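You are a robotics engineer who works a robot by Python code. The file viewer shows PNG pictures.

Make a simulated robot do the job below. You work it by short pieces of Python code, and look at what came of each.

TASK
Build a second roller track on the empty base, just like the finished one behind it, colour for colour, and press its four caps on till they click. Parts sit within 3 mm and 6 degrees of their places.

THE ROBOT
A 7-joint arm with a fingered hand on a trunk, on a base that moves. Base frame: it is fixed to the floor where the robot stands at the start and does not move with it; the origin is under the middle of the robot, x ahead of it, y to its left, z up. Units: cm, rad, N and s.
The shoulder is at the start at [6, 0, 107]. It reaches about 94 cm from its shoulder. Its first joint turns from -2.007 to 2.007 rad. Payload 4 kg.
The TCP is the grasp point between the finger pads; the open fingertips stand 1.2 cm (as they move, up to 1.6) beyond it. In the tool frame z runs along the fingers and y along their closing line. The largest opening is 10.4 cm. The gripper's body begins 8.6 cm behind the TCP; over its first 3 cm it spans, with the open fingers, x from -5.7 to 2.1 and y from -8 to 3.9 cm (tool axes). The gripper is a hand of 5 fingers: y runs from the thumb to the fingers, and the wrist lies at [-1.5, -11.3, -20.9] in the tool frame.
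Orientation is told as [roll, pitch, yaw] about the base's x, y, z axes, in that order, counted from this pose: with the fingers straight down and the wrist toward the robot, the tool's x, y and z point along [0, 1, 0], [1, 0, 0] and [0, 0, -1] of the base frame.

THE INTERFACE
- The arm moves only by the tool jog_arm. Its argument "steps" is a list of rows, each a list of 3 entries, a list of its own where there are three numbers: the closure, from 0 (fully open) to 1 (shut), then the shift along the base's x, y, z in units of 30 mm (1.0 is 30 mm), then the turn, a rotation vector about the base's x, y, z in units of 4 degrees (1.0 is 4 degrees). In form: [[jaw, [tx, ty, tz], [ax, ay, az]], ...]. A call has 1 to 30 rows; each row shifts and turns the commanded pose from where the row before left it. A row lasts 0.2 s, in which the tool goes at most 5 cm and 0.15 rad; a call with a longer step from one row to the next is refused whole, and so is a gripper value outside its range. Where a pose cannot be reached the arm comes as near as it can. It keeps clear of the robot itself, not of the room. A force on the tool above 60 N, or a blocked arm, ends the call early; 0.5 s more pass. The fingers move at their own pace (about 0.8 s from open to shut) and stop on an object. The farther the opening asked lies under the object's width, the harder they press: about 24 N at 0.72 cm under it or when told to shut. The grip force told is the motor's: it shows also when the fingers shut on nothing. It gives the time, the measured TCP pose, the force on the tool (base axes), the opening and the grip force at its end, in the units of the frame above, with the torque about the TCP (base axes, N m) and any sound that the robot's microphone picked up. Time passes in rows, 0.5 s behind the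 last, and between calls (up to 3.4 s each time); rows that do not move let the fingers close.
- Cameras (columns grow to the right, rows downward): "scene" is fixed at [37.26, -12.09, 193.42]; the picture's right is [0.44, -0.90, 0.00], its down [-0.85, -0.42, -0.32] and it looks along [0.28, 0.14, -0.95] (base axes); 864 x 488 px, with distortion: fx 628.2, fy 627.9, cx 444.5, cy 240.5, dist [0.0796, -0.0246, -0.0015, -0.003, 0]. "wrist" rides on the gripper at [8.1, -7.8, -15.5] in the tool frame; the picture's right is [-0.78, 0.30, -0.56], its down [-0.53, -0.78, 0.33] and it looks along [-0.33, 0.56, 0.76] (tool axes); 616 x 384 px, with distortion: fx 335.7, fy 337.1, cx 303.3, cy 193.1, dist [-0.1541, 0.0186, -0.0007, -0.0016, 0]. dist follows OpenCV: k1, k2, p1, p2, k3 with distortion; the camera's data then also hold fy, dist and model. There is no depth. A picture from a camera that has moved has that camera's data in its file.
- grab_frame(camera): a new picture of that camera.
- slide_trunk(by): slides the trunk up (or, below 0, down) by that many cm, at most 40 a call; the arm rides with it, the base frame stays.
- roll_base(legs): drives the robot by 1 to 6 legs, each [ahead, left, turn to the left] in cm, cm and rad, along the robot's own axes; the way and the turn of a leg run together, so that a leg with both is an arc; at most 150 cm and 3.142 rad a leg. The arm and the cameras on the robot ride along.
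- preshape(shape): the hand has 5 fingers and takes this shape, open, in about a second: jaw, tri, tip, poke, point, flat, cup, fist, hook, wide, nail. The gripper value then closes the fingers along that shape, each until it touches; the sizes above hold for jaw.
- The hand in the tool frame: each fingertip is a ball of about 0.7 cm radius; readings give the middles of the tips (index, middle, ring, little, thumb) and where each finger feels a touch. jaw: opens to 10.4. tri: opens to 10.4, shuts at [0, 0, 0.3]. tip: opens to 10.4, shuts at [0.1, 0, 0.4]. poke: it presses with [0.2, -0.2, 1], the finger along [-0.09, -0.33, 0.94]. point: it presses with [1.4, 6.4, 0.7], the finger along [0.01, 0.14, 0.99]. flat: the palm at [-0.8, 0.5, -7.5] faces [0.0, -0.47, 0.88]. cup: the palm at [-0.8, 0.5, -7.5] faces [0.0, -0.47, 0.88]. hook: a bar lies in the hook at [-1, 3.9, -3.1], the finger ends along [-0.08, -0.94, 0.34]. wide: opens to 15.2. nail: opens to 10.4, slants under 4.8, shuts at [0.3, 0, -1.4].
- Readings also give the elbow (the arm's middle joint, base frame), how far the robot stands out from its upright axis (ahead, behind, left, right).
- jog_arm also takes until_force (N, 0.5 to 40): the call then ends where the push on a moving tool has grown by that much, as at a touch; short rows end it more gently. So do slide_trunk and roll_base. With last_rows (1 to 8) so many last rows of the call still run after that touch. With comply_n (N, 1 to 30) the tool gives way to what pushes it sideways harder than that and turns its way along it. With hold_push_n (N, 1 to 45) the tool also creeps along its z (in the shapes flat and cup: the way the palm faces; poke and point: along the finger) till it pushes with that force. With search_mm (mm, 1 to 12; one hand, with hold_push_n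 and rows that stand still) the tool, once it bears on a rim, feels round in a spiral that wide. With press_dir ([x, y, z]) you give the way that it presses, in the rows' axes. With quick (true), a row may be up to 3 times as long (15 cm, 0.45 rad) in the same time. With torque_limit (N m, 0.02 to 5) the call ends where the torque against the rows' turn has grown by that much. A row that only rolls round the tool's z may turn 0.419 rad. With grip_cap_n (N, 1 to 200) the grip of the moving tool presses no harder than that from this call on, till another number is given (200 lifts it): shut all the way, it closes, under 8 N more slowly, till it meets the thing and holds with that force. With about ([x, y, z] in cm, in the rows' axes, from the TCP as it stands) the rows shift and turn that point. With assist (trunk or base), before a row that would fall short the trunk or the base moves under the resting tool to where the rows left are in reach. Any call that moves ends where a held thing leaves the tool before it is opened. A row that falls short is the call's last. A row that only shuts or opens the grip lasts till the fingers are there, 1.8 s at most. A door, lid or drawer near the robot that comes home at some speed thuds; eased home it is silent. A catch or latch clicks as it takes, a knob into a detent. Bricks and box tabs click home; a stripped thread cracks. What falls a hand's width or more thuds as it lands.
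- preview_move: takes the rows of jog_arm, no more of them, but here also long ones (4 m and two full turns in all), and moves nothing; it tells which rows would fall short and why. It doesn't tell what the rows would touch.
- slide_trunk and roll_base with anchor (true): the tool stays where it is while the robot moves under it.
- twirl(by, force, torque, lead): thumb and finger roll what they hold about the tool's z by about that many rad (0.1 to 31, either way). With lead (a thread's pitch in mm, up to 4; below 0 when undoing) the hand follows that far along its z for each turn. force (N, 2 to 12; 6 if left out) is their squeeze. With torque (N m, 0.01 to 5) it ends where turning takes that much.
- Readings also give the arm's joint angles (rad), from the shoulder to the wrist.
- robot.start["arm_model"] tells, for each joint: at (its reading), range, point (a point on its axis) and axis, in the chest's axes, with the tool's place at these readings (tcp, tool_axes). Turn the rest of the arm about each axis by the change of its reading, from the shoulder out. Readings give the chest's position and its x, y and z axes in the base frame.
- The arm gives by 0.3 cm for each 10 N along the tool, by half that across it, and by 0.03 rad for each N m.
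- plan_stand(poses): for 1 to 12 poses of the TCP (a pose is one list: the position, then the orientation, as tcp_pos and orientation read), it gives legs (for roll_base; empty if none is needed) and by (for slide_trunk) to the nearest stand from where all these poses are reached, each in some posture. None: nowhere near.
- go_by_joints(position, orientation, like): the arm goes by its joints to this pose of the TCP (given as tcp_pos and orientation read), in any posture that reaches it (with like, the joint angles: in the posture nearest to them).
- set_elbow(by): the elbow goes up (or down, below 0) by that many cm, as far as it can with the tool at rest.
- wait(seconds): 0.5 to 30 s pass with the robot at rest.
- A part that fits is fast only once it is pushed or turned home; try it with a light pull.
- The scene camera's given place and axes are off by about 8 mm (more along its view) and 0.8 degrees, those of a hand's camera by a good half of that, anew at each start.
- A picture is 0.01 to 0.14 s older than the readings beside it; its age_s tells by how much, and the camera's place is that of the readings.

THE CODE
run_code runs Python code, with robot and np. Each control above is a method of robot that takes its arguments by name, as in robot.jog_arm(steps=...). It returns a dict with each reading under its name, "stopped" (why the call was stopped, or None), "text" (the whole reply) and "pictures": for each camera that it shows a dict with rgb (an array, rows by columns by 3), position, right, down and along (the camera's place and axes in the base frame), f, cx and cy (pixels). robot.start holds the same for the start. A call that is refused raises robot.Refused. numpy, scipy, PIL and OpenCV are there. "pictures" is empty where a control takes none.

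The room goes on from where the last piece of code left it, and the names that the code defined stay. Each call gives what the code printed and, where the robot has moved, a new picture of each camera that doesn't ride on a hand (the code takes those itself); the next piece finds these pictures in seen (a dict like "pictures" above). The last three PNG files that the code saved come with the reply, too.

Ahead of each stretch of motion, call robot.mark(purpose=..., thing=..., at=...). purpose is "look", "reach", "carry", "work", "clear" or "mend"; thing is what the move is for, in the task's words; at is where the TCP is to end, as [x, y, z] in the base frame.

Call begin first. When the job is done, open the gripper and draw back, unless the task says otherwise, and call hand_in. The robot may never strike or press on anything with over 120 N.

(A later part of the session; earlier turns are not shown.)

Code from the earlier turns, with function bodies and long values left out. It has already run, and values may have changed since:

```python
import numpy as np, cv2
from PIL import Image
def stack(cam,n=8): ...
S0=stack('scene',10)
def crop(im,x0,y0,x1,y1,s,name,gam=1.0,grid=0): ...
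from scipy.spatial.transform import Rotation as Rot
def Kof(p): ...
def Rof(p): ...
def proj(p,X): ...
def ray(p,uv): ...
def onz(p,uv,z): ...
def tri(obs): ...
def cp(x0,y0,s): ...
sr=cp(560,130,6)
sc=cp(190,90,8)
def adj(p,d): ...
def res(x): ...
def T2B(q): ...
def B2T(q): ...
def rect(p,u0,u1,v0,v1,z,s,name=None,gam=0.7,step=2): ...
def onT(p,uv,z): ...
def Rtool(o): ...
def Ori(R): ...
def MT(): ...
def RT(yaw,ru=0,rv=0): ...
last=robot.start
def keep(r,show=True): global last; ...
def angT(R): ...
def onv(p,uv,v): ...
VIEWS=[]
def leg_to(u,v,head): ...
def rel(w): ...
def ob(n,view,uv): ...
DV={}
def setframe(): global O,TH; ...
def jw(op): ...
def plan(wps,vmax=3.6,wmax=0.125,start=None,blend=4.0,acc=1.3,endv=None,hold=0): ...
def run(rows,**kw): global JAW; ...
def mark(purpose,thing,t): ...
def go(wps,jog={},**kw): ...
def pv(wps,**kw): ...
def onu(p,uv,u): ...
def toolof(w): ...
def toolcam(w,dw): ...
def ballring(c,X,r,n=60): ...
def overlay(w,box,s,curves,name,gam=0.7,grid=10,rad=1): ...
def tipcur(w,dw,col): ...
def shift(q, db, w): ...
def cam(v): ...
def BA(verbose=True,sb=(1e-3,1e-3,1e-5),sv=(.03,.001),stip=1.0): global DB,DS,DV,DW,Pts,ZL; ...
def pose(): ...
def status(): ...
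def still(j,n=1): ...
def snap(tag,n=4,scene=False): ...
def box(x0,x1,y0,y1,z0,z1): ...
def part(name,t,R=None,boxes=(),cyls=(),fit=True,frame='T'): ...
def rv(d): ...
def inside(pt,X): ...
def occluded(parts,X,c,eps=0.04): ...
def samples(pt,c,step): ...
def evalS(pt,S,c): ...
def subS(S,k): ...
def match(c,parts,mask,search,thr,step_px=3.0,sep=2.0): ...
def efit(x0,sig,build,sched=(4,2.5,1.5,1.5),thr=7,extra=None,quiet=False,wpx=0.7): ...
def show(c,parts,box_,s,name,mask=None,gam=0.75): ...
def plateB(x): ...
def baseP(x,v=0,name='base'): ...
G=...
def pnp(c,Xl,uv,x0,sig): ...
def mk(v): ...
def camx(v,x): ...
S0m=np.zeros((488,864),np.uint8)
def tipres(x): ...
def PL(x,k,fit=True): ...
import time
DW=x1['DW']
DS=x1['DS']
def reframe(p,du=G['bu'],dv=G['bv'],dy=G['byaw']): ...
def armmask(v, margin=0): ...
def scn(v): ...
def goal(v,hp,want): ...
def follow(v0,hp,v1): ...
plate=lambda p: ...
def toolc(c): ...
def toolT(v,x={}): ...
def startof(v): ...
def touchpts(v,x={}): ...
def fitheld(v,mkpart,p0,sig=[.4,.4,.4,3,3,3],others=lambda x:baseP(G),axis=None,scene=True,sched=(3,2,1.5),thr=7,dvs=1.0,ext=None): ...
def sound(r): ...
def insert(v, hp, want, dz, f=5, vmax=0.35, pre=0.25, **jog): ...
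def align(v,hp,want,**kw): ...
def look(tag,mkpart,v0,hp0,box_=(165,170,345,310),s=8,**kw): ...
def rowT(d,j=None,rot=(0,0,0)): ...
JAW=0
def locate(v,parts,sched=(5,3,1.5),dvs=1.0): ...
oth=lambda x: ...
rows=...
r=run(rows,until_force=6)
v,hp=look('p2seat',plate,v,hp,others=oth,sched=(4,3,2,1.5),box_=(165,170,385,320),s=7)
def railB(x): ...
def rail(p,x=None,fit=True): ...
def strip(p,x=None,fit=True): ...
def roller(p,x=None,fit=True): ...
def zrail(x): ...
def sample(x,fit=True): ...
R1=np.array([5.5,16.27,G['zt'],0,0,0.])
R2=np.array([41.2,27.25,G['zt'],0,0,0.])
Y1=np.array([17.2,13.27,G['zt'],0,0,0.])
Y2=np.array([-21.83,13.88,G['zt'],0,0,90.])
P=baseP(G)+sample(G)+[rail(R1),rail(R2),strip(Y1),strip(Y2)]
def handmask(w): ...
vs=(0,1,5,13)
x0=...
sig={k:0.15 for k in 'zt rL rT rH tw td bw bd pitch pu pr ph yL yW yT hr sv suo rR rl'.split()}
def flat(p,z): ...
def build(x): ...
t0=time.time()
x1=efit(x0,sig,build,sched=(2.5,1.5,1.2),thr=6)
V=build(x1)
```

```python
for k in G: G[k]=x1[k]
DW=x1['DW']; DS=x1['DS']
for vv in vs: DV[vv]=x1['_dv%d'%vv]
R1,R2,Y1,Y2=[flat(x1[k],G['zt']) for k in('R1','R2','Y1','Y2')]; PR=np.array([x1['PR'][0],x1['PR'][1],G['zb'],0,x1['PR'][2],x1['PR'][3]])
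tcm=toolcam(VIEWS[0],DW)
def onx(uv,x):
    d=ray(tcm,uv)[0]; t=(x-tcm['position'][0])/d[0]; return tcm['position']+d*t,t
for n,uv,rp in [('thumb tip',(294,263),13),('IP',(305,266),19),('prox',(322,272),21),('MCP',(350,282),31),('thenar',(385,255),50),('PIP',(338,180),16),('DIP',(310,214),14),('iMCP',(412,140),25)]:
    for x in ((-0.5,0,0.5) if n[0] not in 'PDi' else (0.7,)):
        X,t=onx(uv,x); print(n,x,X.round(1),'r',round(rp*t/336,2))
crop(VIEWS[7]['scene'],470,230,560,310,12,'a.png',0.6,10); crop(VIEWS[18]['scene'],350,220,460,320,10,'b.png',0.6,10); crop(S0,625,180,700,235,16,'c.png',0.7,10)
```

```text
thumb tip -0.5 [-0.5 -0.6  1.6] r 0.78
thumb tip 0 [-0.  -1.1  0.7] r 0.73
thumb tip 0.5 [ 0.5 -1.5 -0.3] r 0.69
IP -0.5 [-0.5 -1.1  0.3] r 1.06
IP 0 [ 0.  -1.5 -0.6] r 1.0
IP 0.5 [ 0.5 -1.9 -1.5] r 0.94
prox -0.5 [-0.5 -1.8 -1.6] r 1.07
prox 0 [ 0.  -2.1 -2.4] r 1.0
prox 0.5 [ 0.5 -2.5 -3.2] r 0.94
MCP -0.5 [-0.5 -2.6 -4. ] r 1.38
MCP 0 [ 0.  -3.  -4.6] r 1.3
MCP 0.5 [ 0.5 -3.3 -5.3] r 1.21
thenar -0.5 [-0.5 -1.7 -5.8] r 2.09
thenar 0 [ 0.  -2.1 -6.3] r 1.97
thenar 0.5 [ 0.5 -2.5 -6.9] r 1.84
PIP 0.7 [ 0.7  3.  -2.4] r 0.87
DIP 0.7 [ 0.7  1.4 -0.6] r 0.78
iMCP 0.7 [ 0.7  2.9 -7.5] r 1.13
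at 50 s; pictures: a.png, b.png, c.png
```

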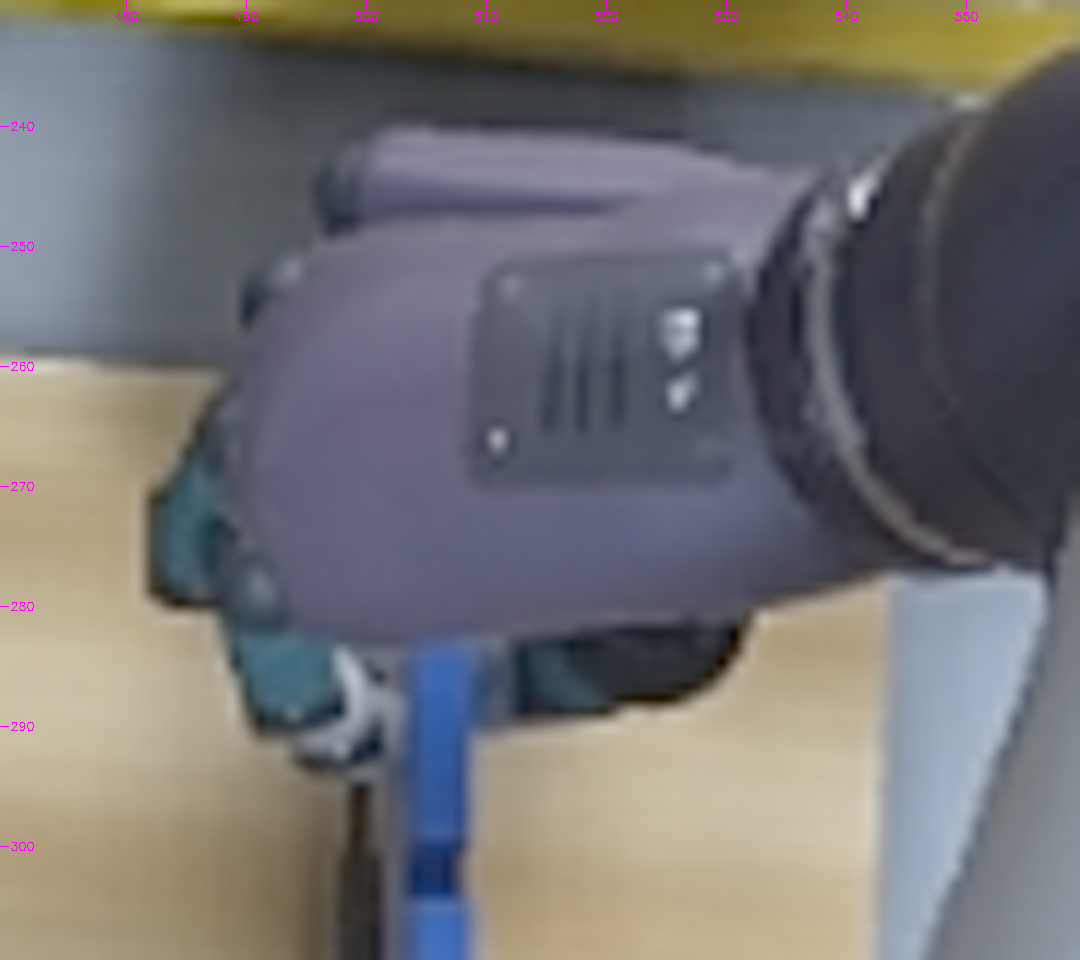

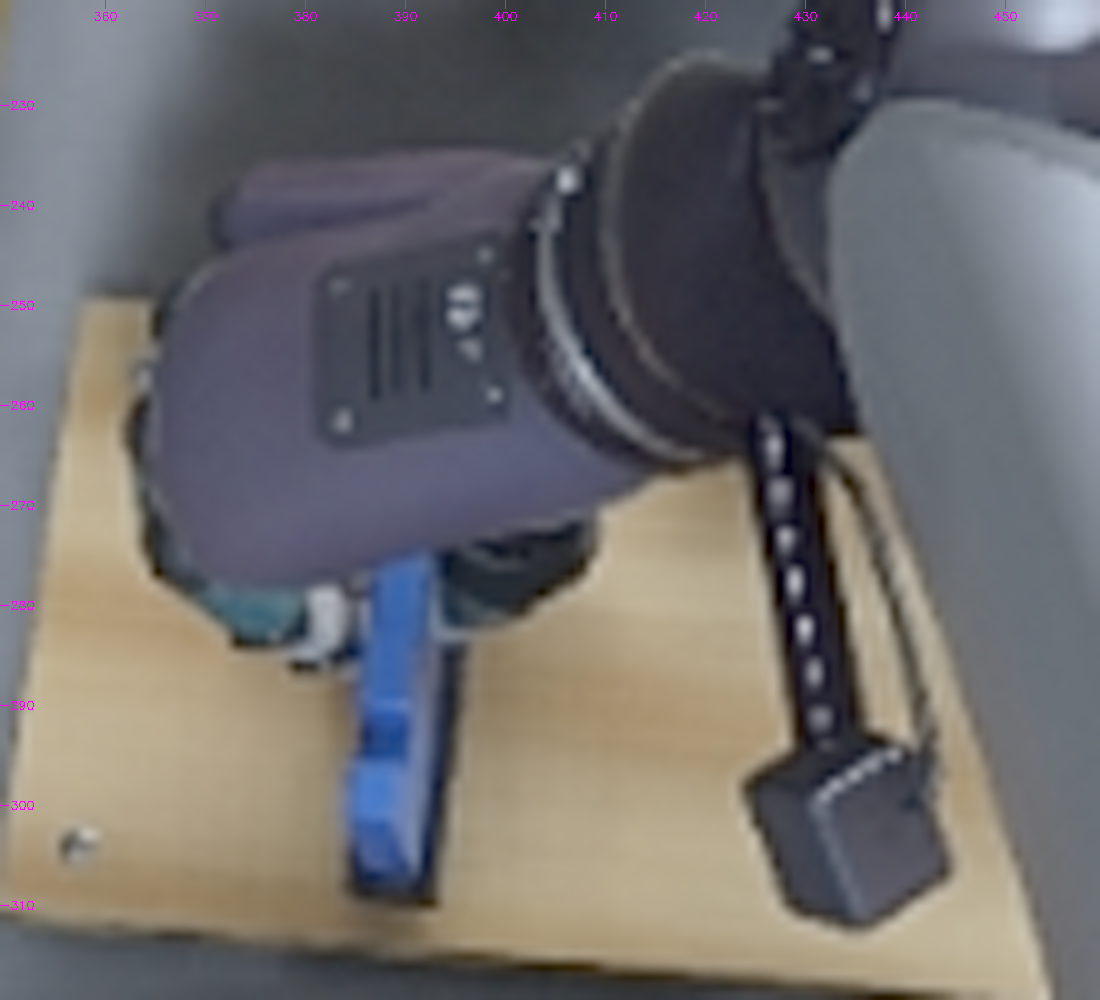

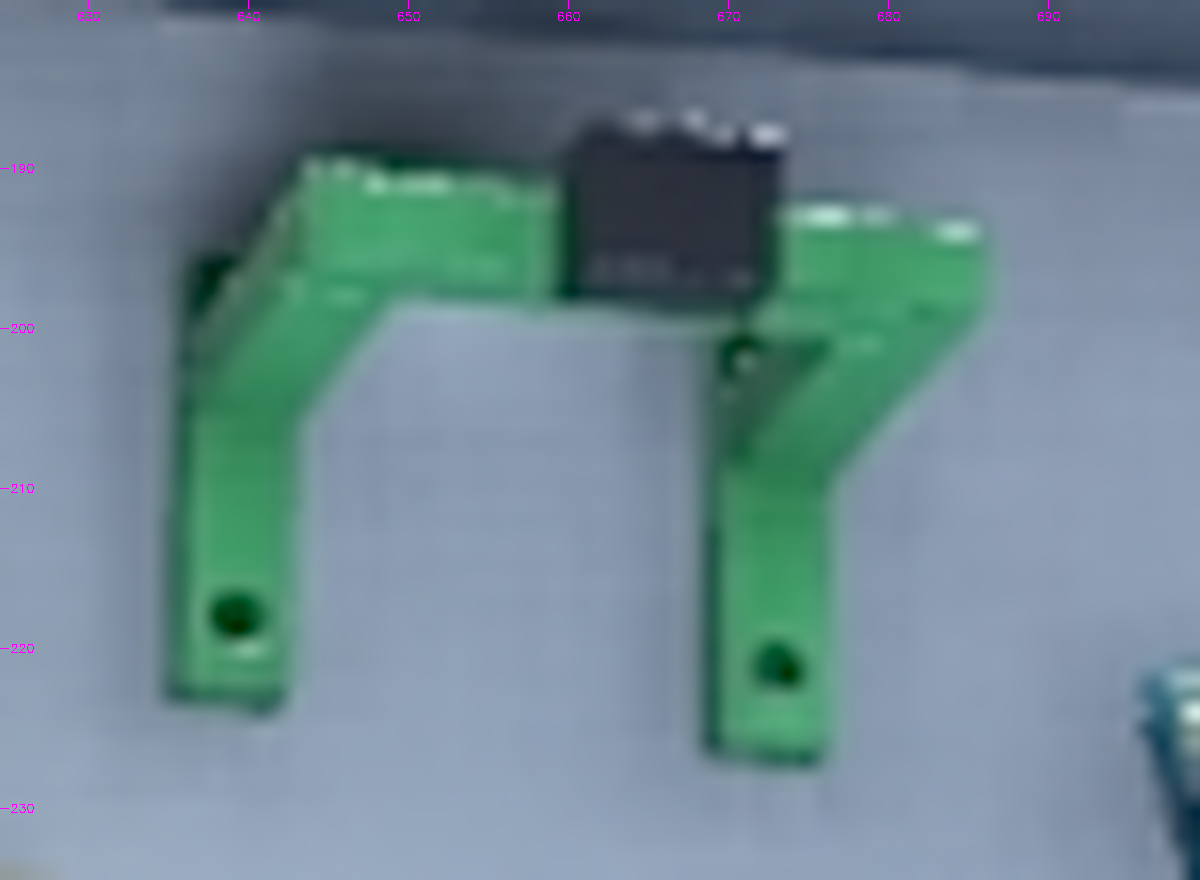

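```python
G.update(f0=-1.1,f1=4.9,fw=1.3,ft=0.6,a0=2.4,a1=3.6,aH=6.0,aT=1.0,kx=1.7,ky=2.2,kH=7.4,k0=3.0,bl=8.8,bwid=1.7,bt=0.6,nx=1.4,ny=2.4,nH=2.4,cR=0.8,cH=1.4)
def arch(p,x=None,fit=True):
    x=x or G; n,w=x['nv'],x['fw']/2
    B=[box(x['f0'],x['f1'],s*n-w,s*n+w,0,x['ft']) for s in(-1,1)]+[box(x['a0'],x['a1'],s*n-w,s*n+w,x['ft'],x['aH']-x['aT']) for s in(-1,1)]+[box(x['a0'],x['a1'],-n-w,n+w,x['aH']-x['aT'],x['aH']),box(x['k0']-x['kx']/2,x['k0']+x['kx']/2,-x['ky']/2,x['ky']/2,x['aH'],x['kH'])]
    return part('arch',p[:3],rv(p[3:]),B,[(0,s*n,x['ft']-0.01,0,s*n,x['ft']+0.005,x['hr']) for s in(-1,1)],fit)
def redbar(p,x=None,fit=True):
    x=x or G; n=x['nv']
    return part('red',p[:3],rv(p[3:]),[box(-x['bwid']/2,x['bwid']/2,-x['bl']/2,x['bl']/2,0,x['bt']),box(-x['nx']/2,x['nx']/2,-x['ny']/2,x['ny']/2,x['bt'],x['nH'])],[(0,s*n,x['bt']-0.01,0,s*n,x['bt']+0.005,x['hr']) for s in(-1,1)],fit)
def cap(p,x=None,fit=True):
    x=x or G; return part('cap',p[:3],rv(p[3:]),[],[(0,0,0,0,0,x['cH'],x['cR'])],fit)
def ztop(x): return zrail(x)+x['rH']+x['yT']
_sample0=sample
def sample(x,fit=True):
    P=_sample0(x)[:-1]; z=ztop(x); v0=x['sv']
    P+=[arch([-16,v0,z,0,0,0],x),redbar([16,v0,z,0,0,0],x)]+[cap([i*16,v0+j*x['nv'],z+(x['ft'] if i<0 else x['bt'])+x.get('cgap',0),0,0,0],x) for i in(-1,1) for j in(-1,1)]
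    return P
cS=cam('S'); q=cp(625,180,16)
print(onT(cS,q(237,614),73.63),onT(cS,q(779,666),73.63),onT(cS,sr(491,804),73.63),onT(cS,sr(522,1001),73.63),onT(cS,sr(230,969),74.4),onT(cS,sr(437,1188),74.4),onT(cS,sc(436,1143),74.4),onT(cS,sc(733,408),74.4))
h1,h2=onT(cS,q(237,614),73.63),onT(cS,q(779,666),73.63); AR=np.r_[(h1+h2)[:2]/2,G['zt'],0,0,90+np.degrees(np.arctan2(*(h2-h1)[[1,0]]))]
h1,h2=onT(cS,sr(522,1001),73.63),onT(cS,sr(491,804),73.63); RB=np.r_[(h1+h2)[:2]/2,G['zt'],0,0,-90+np.degrees(np.arctan2(*(h2-h1)[[1,0]]))]
CP=[np.r_[onT(cS,uv,74.4)[:2],G['zt'],0,0,0] for uv in(sr(230,969),sr(437,1188),sc(436,1143),sc(733,408))]
print(AR,RB,ztop(G))
P=sample(G)+[arch(AR),redbar(RB)]+[cap(c) for c in CP]
i1=show(cam(1),P,(225,125,345,235),7,None,mk(1)); i2=show(cam(5),P,(480,110,600,220),7,None,None); Image.fromarray(np.hstack([i1,i2])).save('a.png')
i1=show(cam(0),P,(300,0,360,70),10,None,mk(0)); i2=show(cS,P,(520,115,570,185),10,None,None); i3=show(cS,P,(365,100,415,170),10,None,None); Image.fromarray(np.hstack([i1,i2,i3])).save('b.png')
show(cS,P,(580,180,700,340),7,'c.png',None)
```

```text
[37.039 18.081 73.63 ] [43.688 17.969 73.63 ] [37.399  8.516 73.63 ] [38.334  1.98  73.63 ] [28.905  1.961 74.4  ] [35.42  -4.521 74.4  ] [-41.249   7.583  74.4  ] [-37.488  28.344  74.4  ]
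[40.364 18.025 73.027  0.     0.    89.033] [37.866  5.248 73.027  0.     0.     8.141] 82.30102115634321
at 50 s; pictures: a.png, b.png, c.png
```

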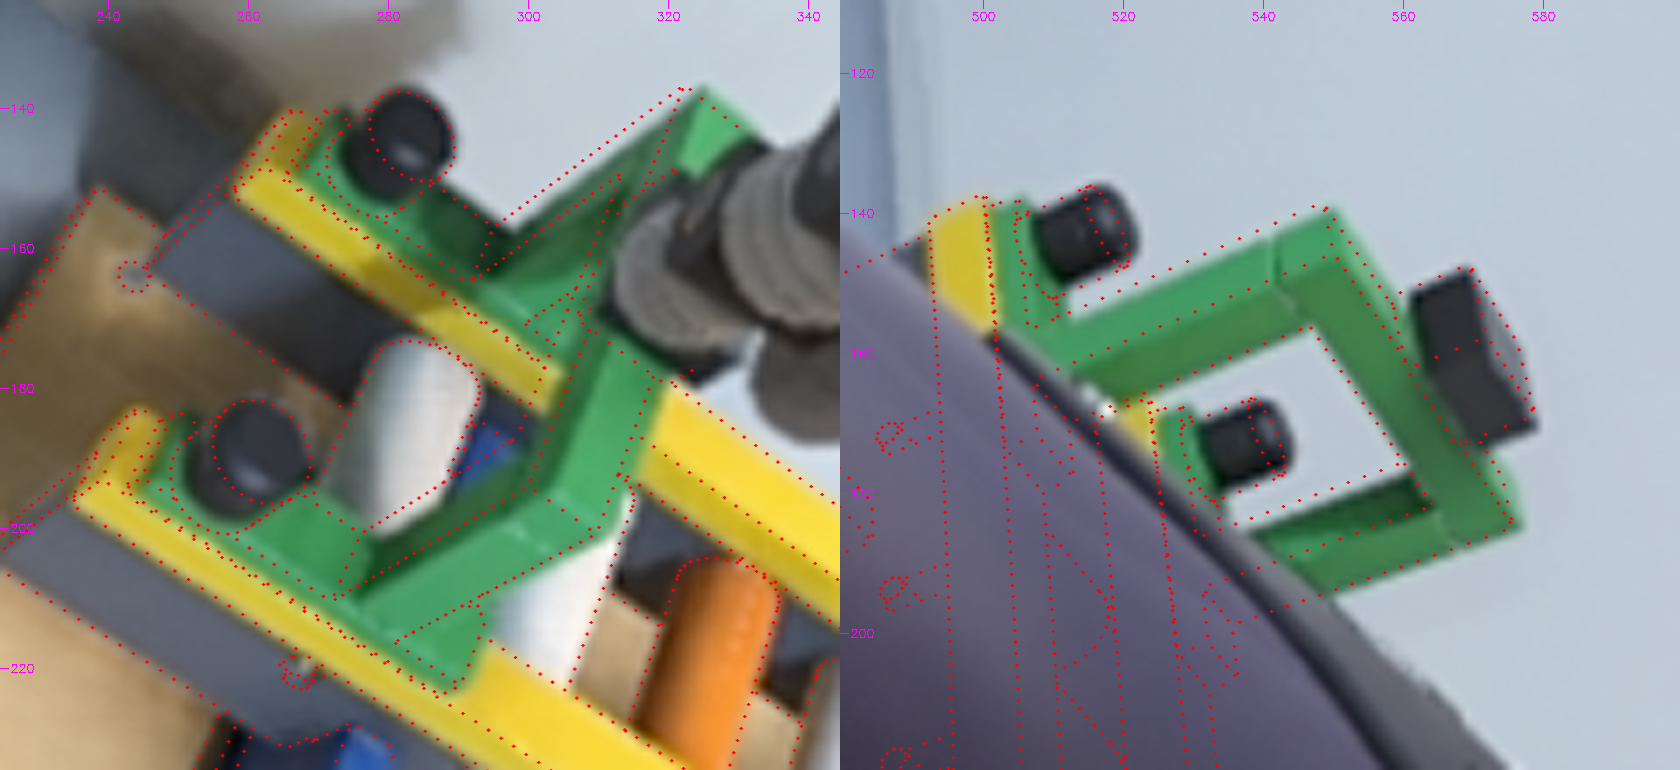

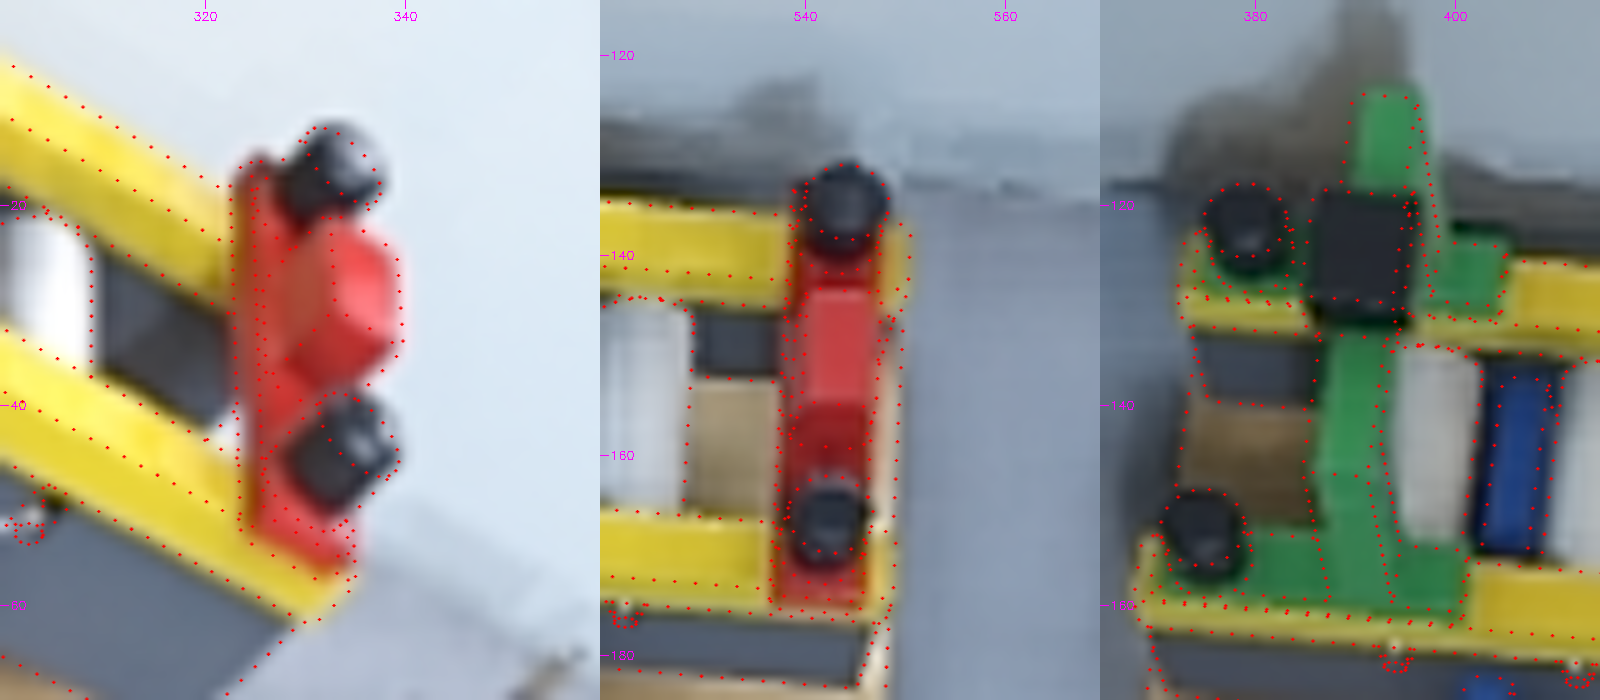

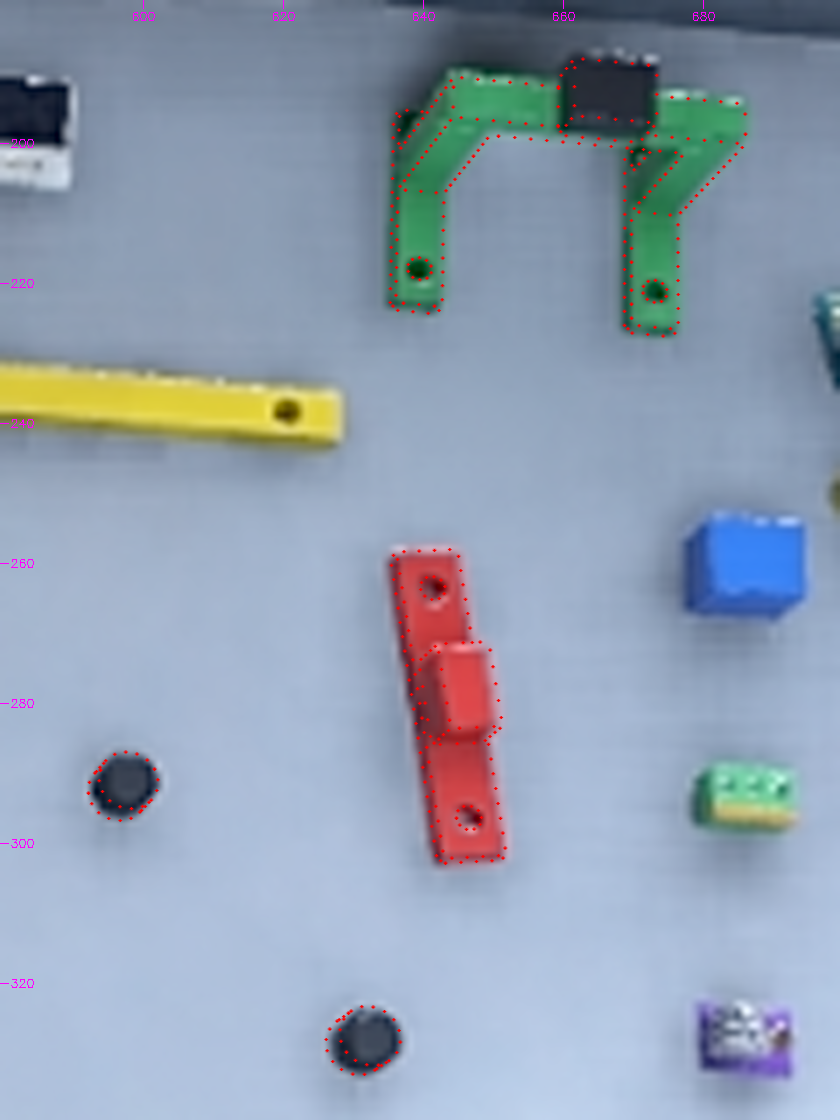

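```python
G['cgap']=0.1
m5=mk(5).copy(); 
x0=dict(G,AR=AR[[0,1,5]],RB=RB[[0,1,5]],**{'C%d'%i:CP[i][:2] for i in range(4)})
sig={k:0.15 for k in 'f0 f1 fw ft a0 a1 aH aT kx ky kH k0 bl bwid bt nx ny nH cR cH cgap'.split()}; sig.update(AR=[.2,.2,1],RB=[.2,.2,1],**{'C%d'%i:[.2,.2] for i in range(4)})
def nofit(P):
    for p in P: p['fit']=False
    return P
def build(x):
    S=sample(x); P=nofit(S[:-6])+S[-6:]+[arch(flat(x['AR'],x['zt']),x),redbar(flat(x['RB'],x['zt']),x)]+[cap(np.r_[x['C%d'%i],x['zt'],0,0,0],x) for i in range(4)]
    return [(cam('S'),P,S0m)]+[(cam(k),P,mk(k)) for k in(0,1,5)]+[(cam(k),P[-1:],mk(k)) for k in(2,3)]+[(cam(13),P[-2:],mk(13))]
t0=time.time(); x1=efit(x0,sig,build,sched=(2.5,1.5,1.2),thr=6); print(time.time()-t0)
V=build(x1); i1=show(V[4][0],V[4][1],(165,340,215,384),12,None,None,0.6); i2=show(V[5][0],V[5][1],(205,340,265,384),12,None,None,0.6); Image.fromarray(np.hstack([i1,i2])).save('a.png')
```

```text
edges [(352, 0.26), (117, 0.32), (345, 0.37), (169, 0.28), (34, 0.34), (43, 0.39), (30, 0.29)]
   f0 -1.001 +- [0.046]
   f1 4.975 +- [0.031]
   fw 1.266 +- [0.019]
   ft 0.835 +- [0.021]
   a0 2.639 +- [0.01]
   a1 3.757 +- [0.015]
   aH 6.223 +- [0.019]
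   aT 1.143 +- [0.032]
   kx 1.876 +- [0.062]
   ky 2.242 +- [0.059]
   kH 7.42 +- [0.026]
   k0 3.187 +- [0.032]
   bl 8.694 +- [0.097]
   bwid 1.711 +- [0.044]
   bt 0.851 +- [0.03]
   nx 1.361 +- [0.063]
   ny 2.362 +- [0.064]
   nH 2.411 +- [0.046]
   cR 0.768 +- [0.006]
   cH 1.3 +- [0.022]
   cgap 0.054 +- [0.03]
   AR [40.328 17.904 89.119] +- [0.028 0.024 0.363]
   RB [37.785  5.196  8.186] +- [0.03  0.038 0.522]
   C0 [28.942  2.022] +- [0.041 0.04 ]
   C1 [35.499 -4.545] +- [0.058 0.057]
   C2 [-41.371   7.654] +- [0.045 0.032]
   C3 [-37.514  28.399] +- [0.008 0.011]
21.03848648071289
at 50 s; pictures: a.png
```

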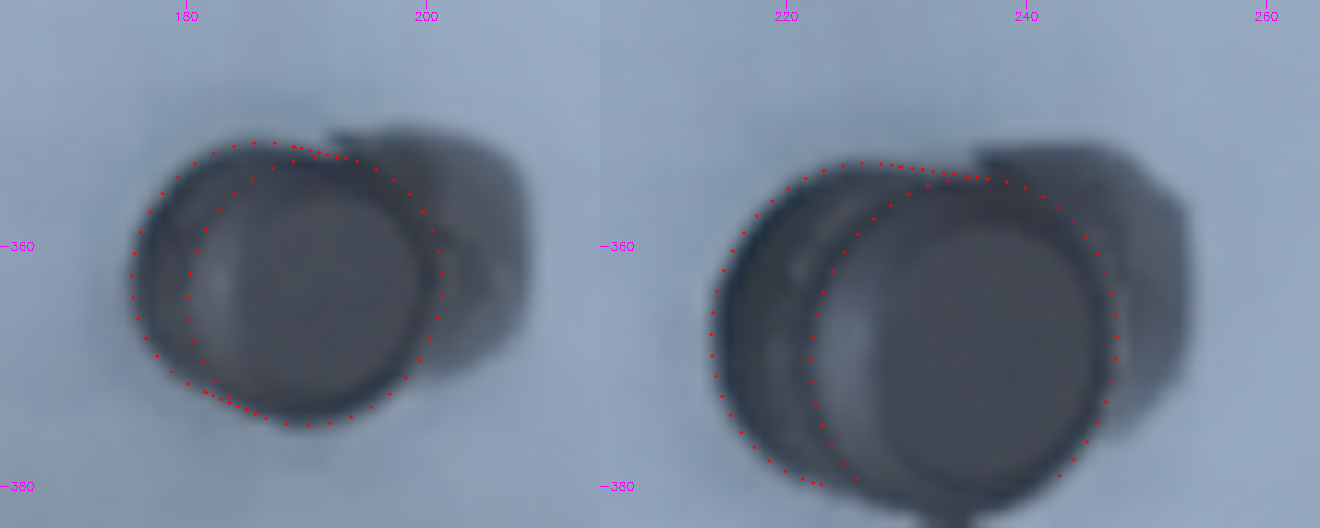

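```python
for k in G: G[k]=x1[k]
AR=flat(x1['AR'],G['zt']); RB=flat(x1['RB'],G['zt']); CP=[np.r_[x1['C%d'%i],G['zt'],0,0,0] for i in range(4)]; G['cR']=0.78; G['cH']=1.36
def pose():
    w=robot.grab_frame(camera='wrist')['pictures']['wrist']; p,R=toolof(w)
    if 'tcp_pos' in last:
        p=(p+np.array(last['tcp_pos']))/2; R=Rot.from_matrix([R,Rtool(last['orientation'])]).mean().as_matrix()
    return p,R
def release(op,wps,**kw):
    global JAW
    JAW=jw(op); return still(jw(op),1)+plan(wps,**kw)
mark('clear','blue plate',(-11,-0.4,83))
p,R=toolT(v)
rows=release(2.5,[((p[0],p[1],84),RT(95),None,2.5),((4.85,16.4,84.5),RT(8),None,4),((4.85,16.4,80.5),RT(6),jw(2.4))],start=startof(v))
print(len(rows),robot.preview_move(steps=rows)['text'][:300])
mark('reach','grey rail',(4.85,16.4,75.2))
r=run(rows); print(r['fingertips'],r['joint angles'])
w=snap('r1above',4,True); v=len(VIEWS)-1
TABLE=lambda: [strip(Y1),strip(Y2)]
P=baseP(G)+sample(G)+[rail(R1),strip(Y1),plate(PR)]
locate(v,P); show(cam(v),P,(0,0,616,384),2.6,'a.png',mk(v))
```

```text
19 every row is in reach
fingertips at the last pose, as now bent (base frame): [[81.8, 2.7, 79.7], [82.5, 1.1, 79.9], [83.1, -0.5, 80.1], [83.7, -1.7, 81.5], [80.5, 1.3, 79.9]]
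t 55.5 T [ 5.03 16.43 80.16] ang [ 6.37 -0.25  0.14] F [-0.8  0.3 -0.4] Tq [ 0.01 -0.03  0.01] open 2.43 grip 0.1 stop None {}
[[0.62, 1.79, 0.38], [-1.09, 1.88, 0.31], [-2.7, 2.08, 0.08], [-4.31, 2.23, -1.17], [0.0, -1.99, 0.17]] [1.14, 1.026, 0.681, 1.613, -0.223, 0.223, -0.764]
view 19
edges [(1658, 0.26)]
  dv [-0.104 -0.084 -0.109 -1.843  1.758  0.094] tool [ 4.84  16.51  80.186]
at 56 s; pictures: scene, a.png
```

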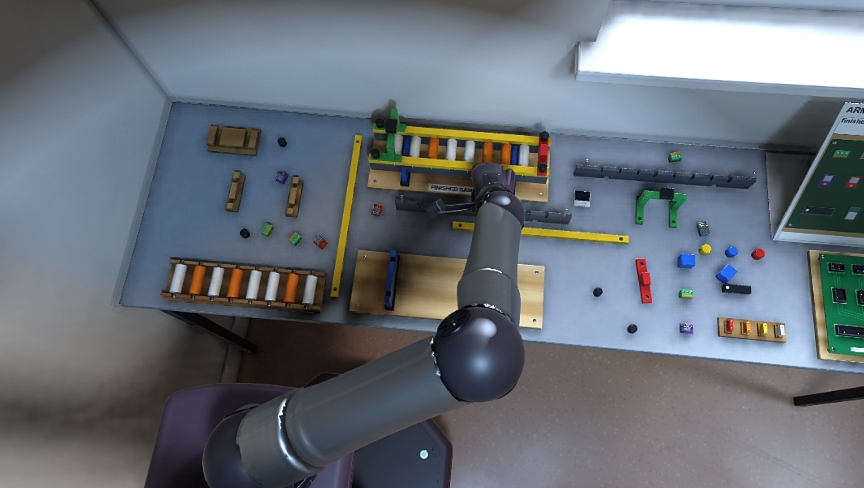

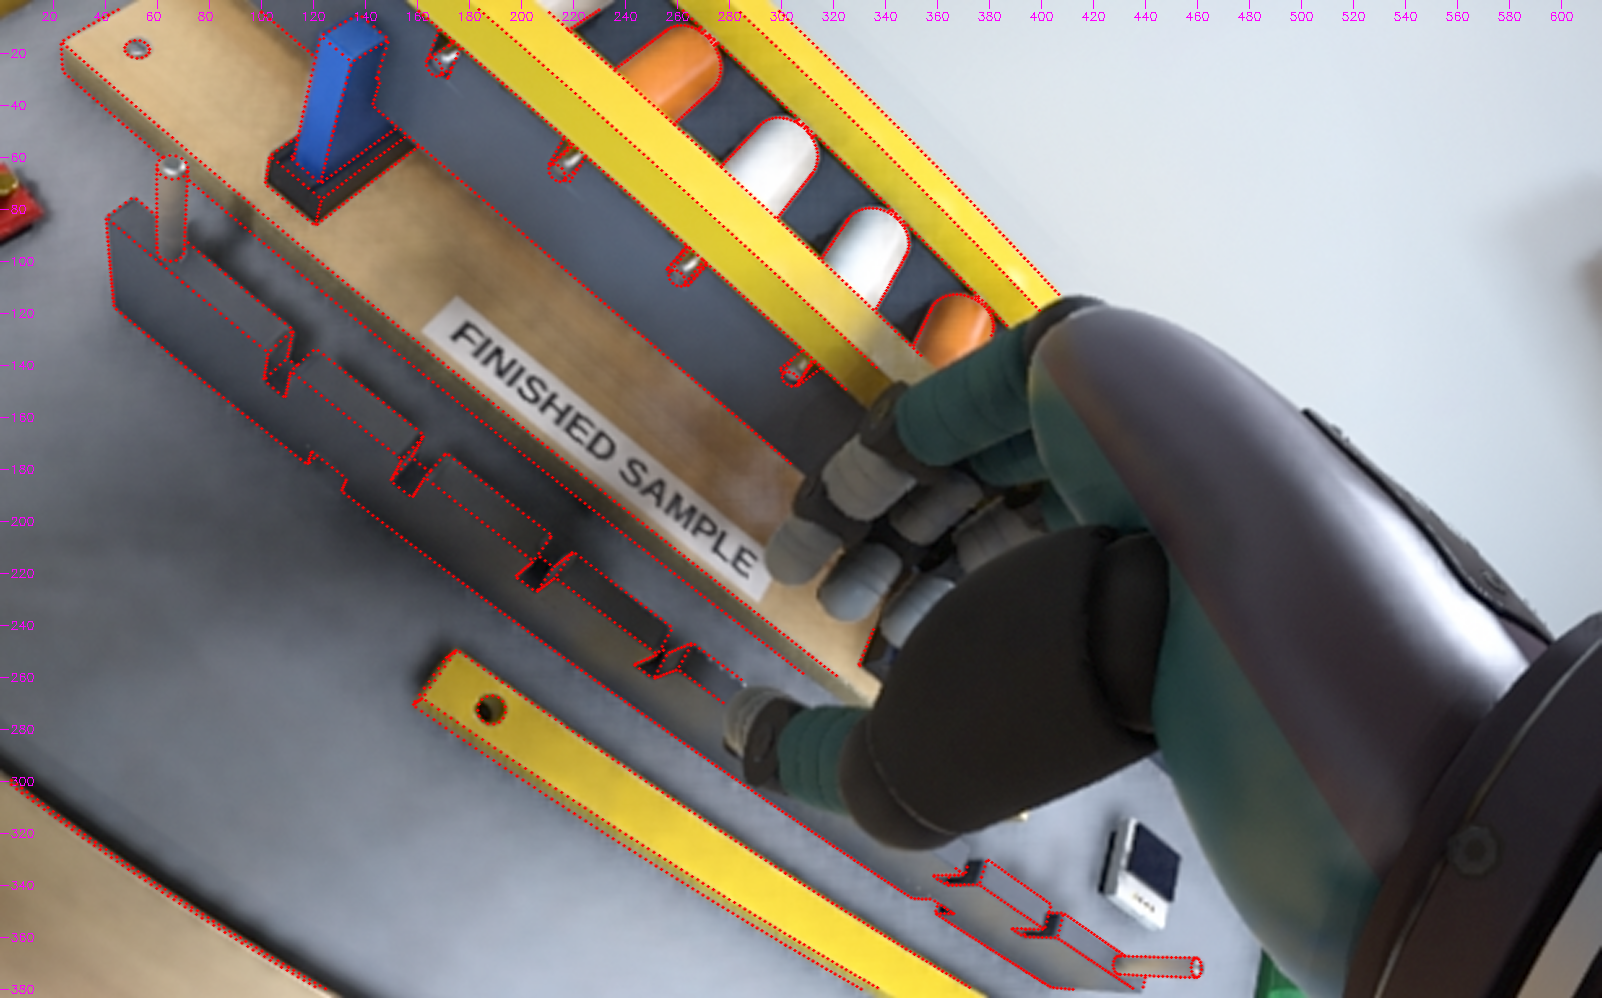

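```python
crop(VIEWS[v],30,10,280,210,6,'b.png',0.6,20)
tgt=(4.85,R1[1]+0.12,75.2); mark('reach','grey rail',tgt)
r=run(plan([(tgt,RT(6),jw(2.3))],start=startof(v),vmax=1.6,acc=0.8),until_force=5)
w=snap('r1pre',4,True); v=len(VIEWS)-1
locate(v,P); show(cam(v),P,(150,100,500,384),4,'a.png',mk(v),0.6)
```

```text
t 58.6 T [ 5.   16.21 75.53] ang [ 5.64 -0.23  0.07] F [ 0.  -0.4  2.3] Tq [-0.07  0.01 -0.01] open 2.18 grip 0.1 stop stopped in row 6: the force on the tool changed by as much as was asked; the commanded pose now lies on the row's line, as far along as the tool got {'touch': [None, None, None, None, [0.41, -2.29, 1.22]]}
view 20
edges [(1586, 0.37)]
  dv [-0.14  -0.029 -0.07  -0.779  1.672 -0.665] tool [ 4.791 16.22  75.51 ]
at 59 s; pictures: scene, b.png, a.png
```

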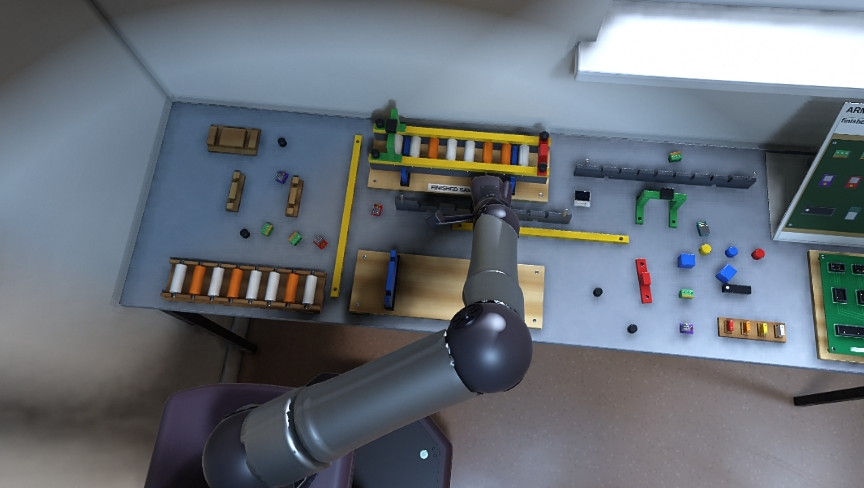

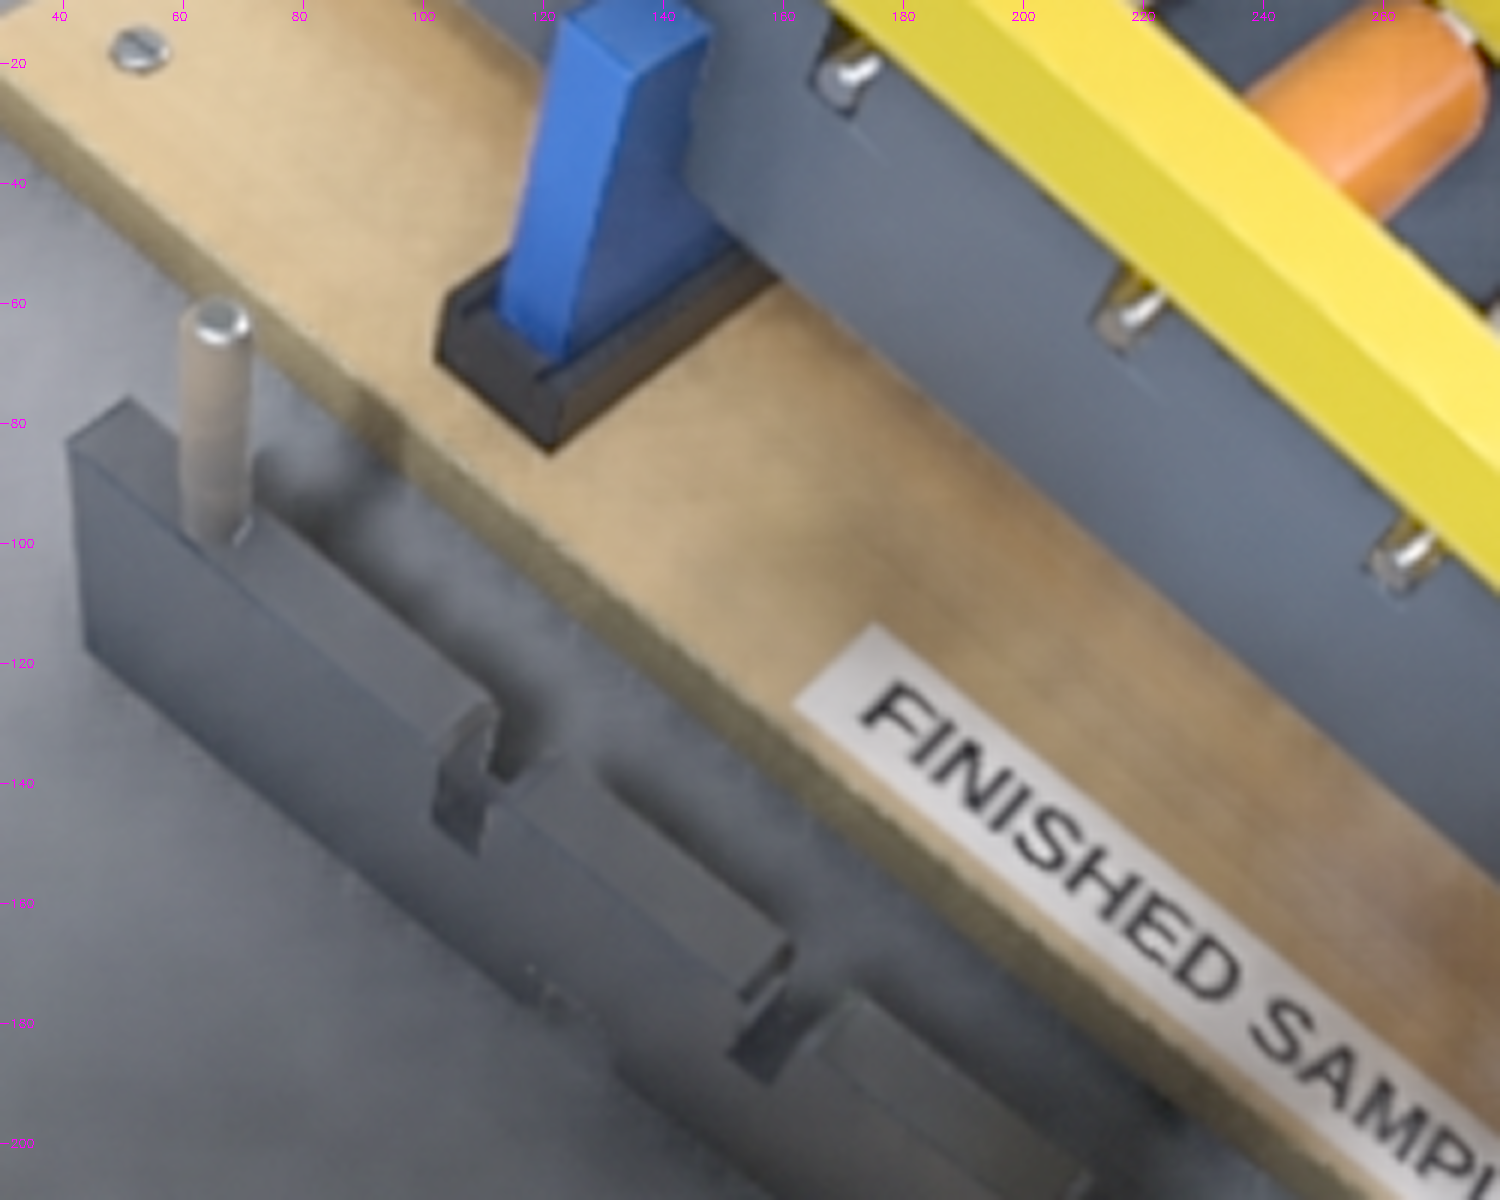

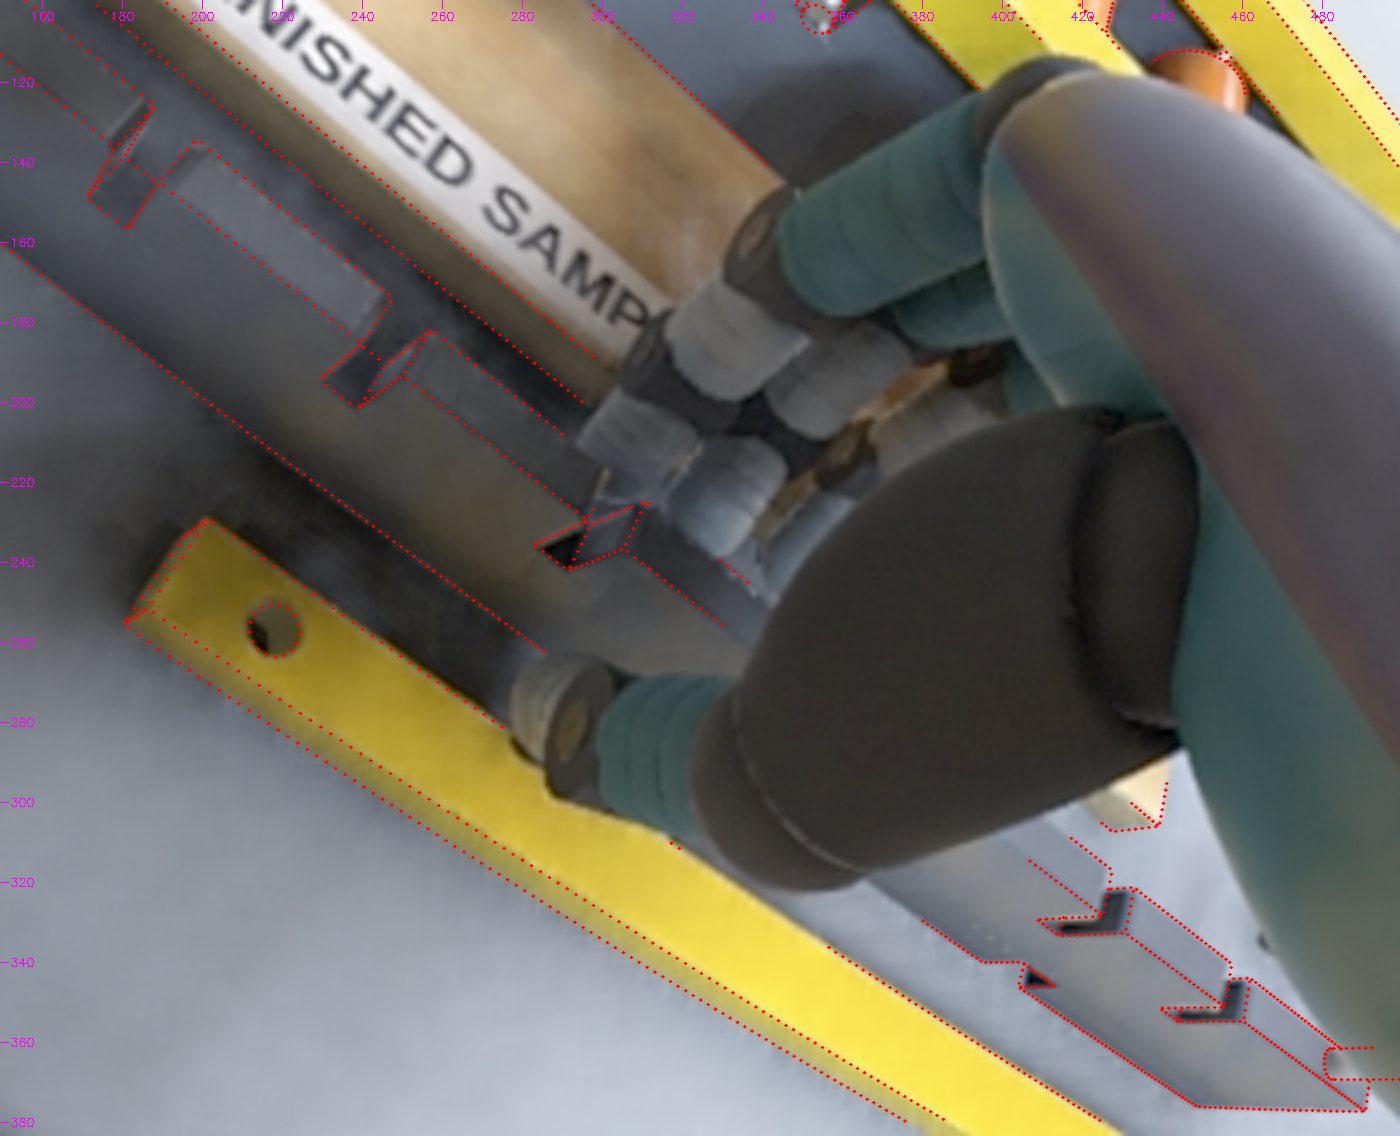

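```python
rows=[rowT((0,0,0.1),jw(2.2)),rowT((0,0,0),jw(1.5)),rowT((0,0,-0.2),jw(1.45)),rowT((0,0,-0.2),jw(1.4)),rowT((0,0,0),1.0)]
r=run(rows); print(r['fingertips'])
w=snap('r1grip',4,True); v=len(VIEWS)-1
crop(w,0,0,616,384,2.5,'a.png',0.6,40)
```

```text
t 60.5 T [ 4.98 16.23 75.29] ang [ 5.75 -0.04  0.04] F [ 0.5 -0.8  5.3] Tq [0.01 0.04 0.08] open 1.04 grip 24.0 stop None {'touch': [[0.7, 0.6, 0.2], [-1.09, 0.51, 0.2], [-2.8, 0.49, -0.03], [-4.19, 0.53, -1.33], [0.1, -0.21, 0.09]]}
[[0.6, 1.06, 0.21], [-1.07, 1.16, 0.29], [-2.78, 0.99, 0.0], [-4.28, 1.05, -1.31], [0.11, -0.71, 0.09]]
view 21
at 61 s; pictures: scene, a.png
```

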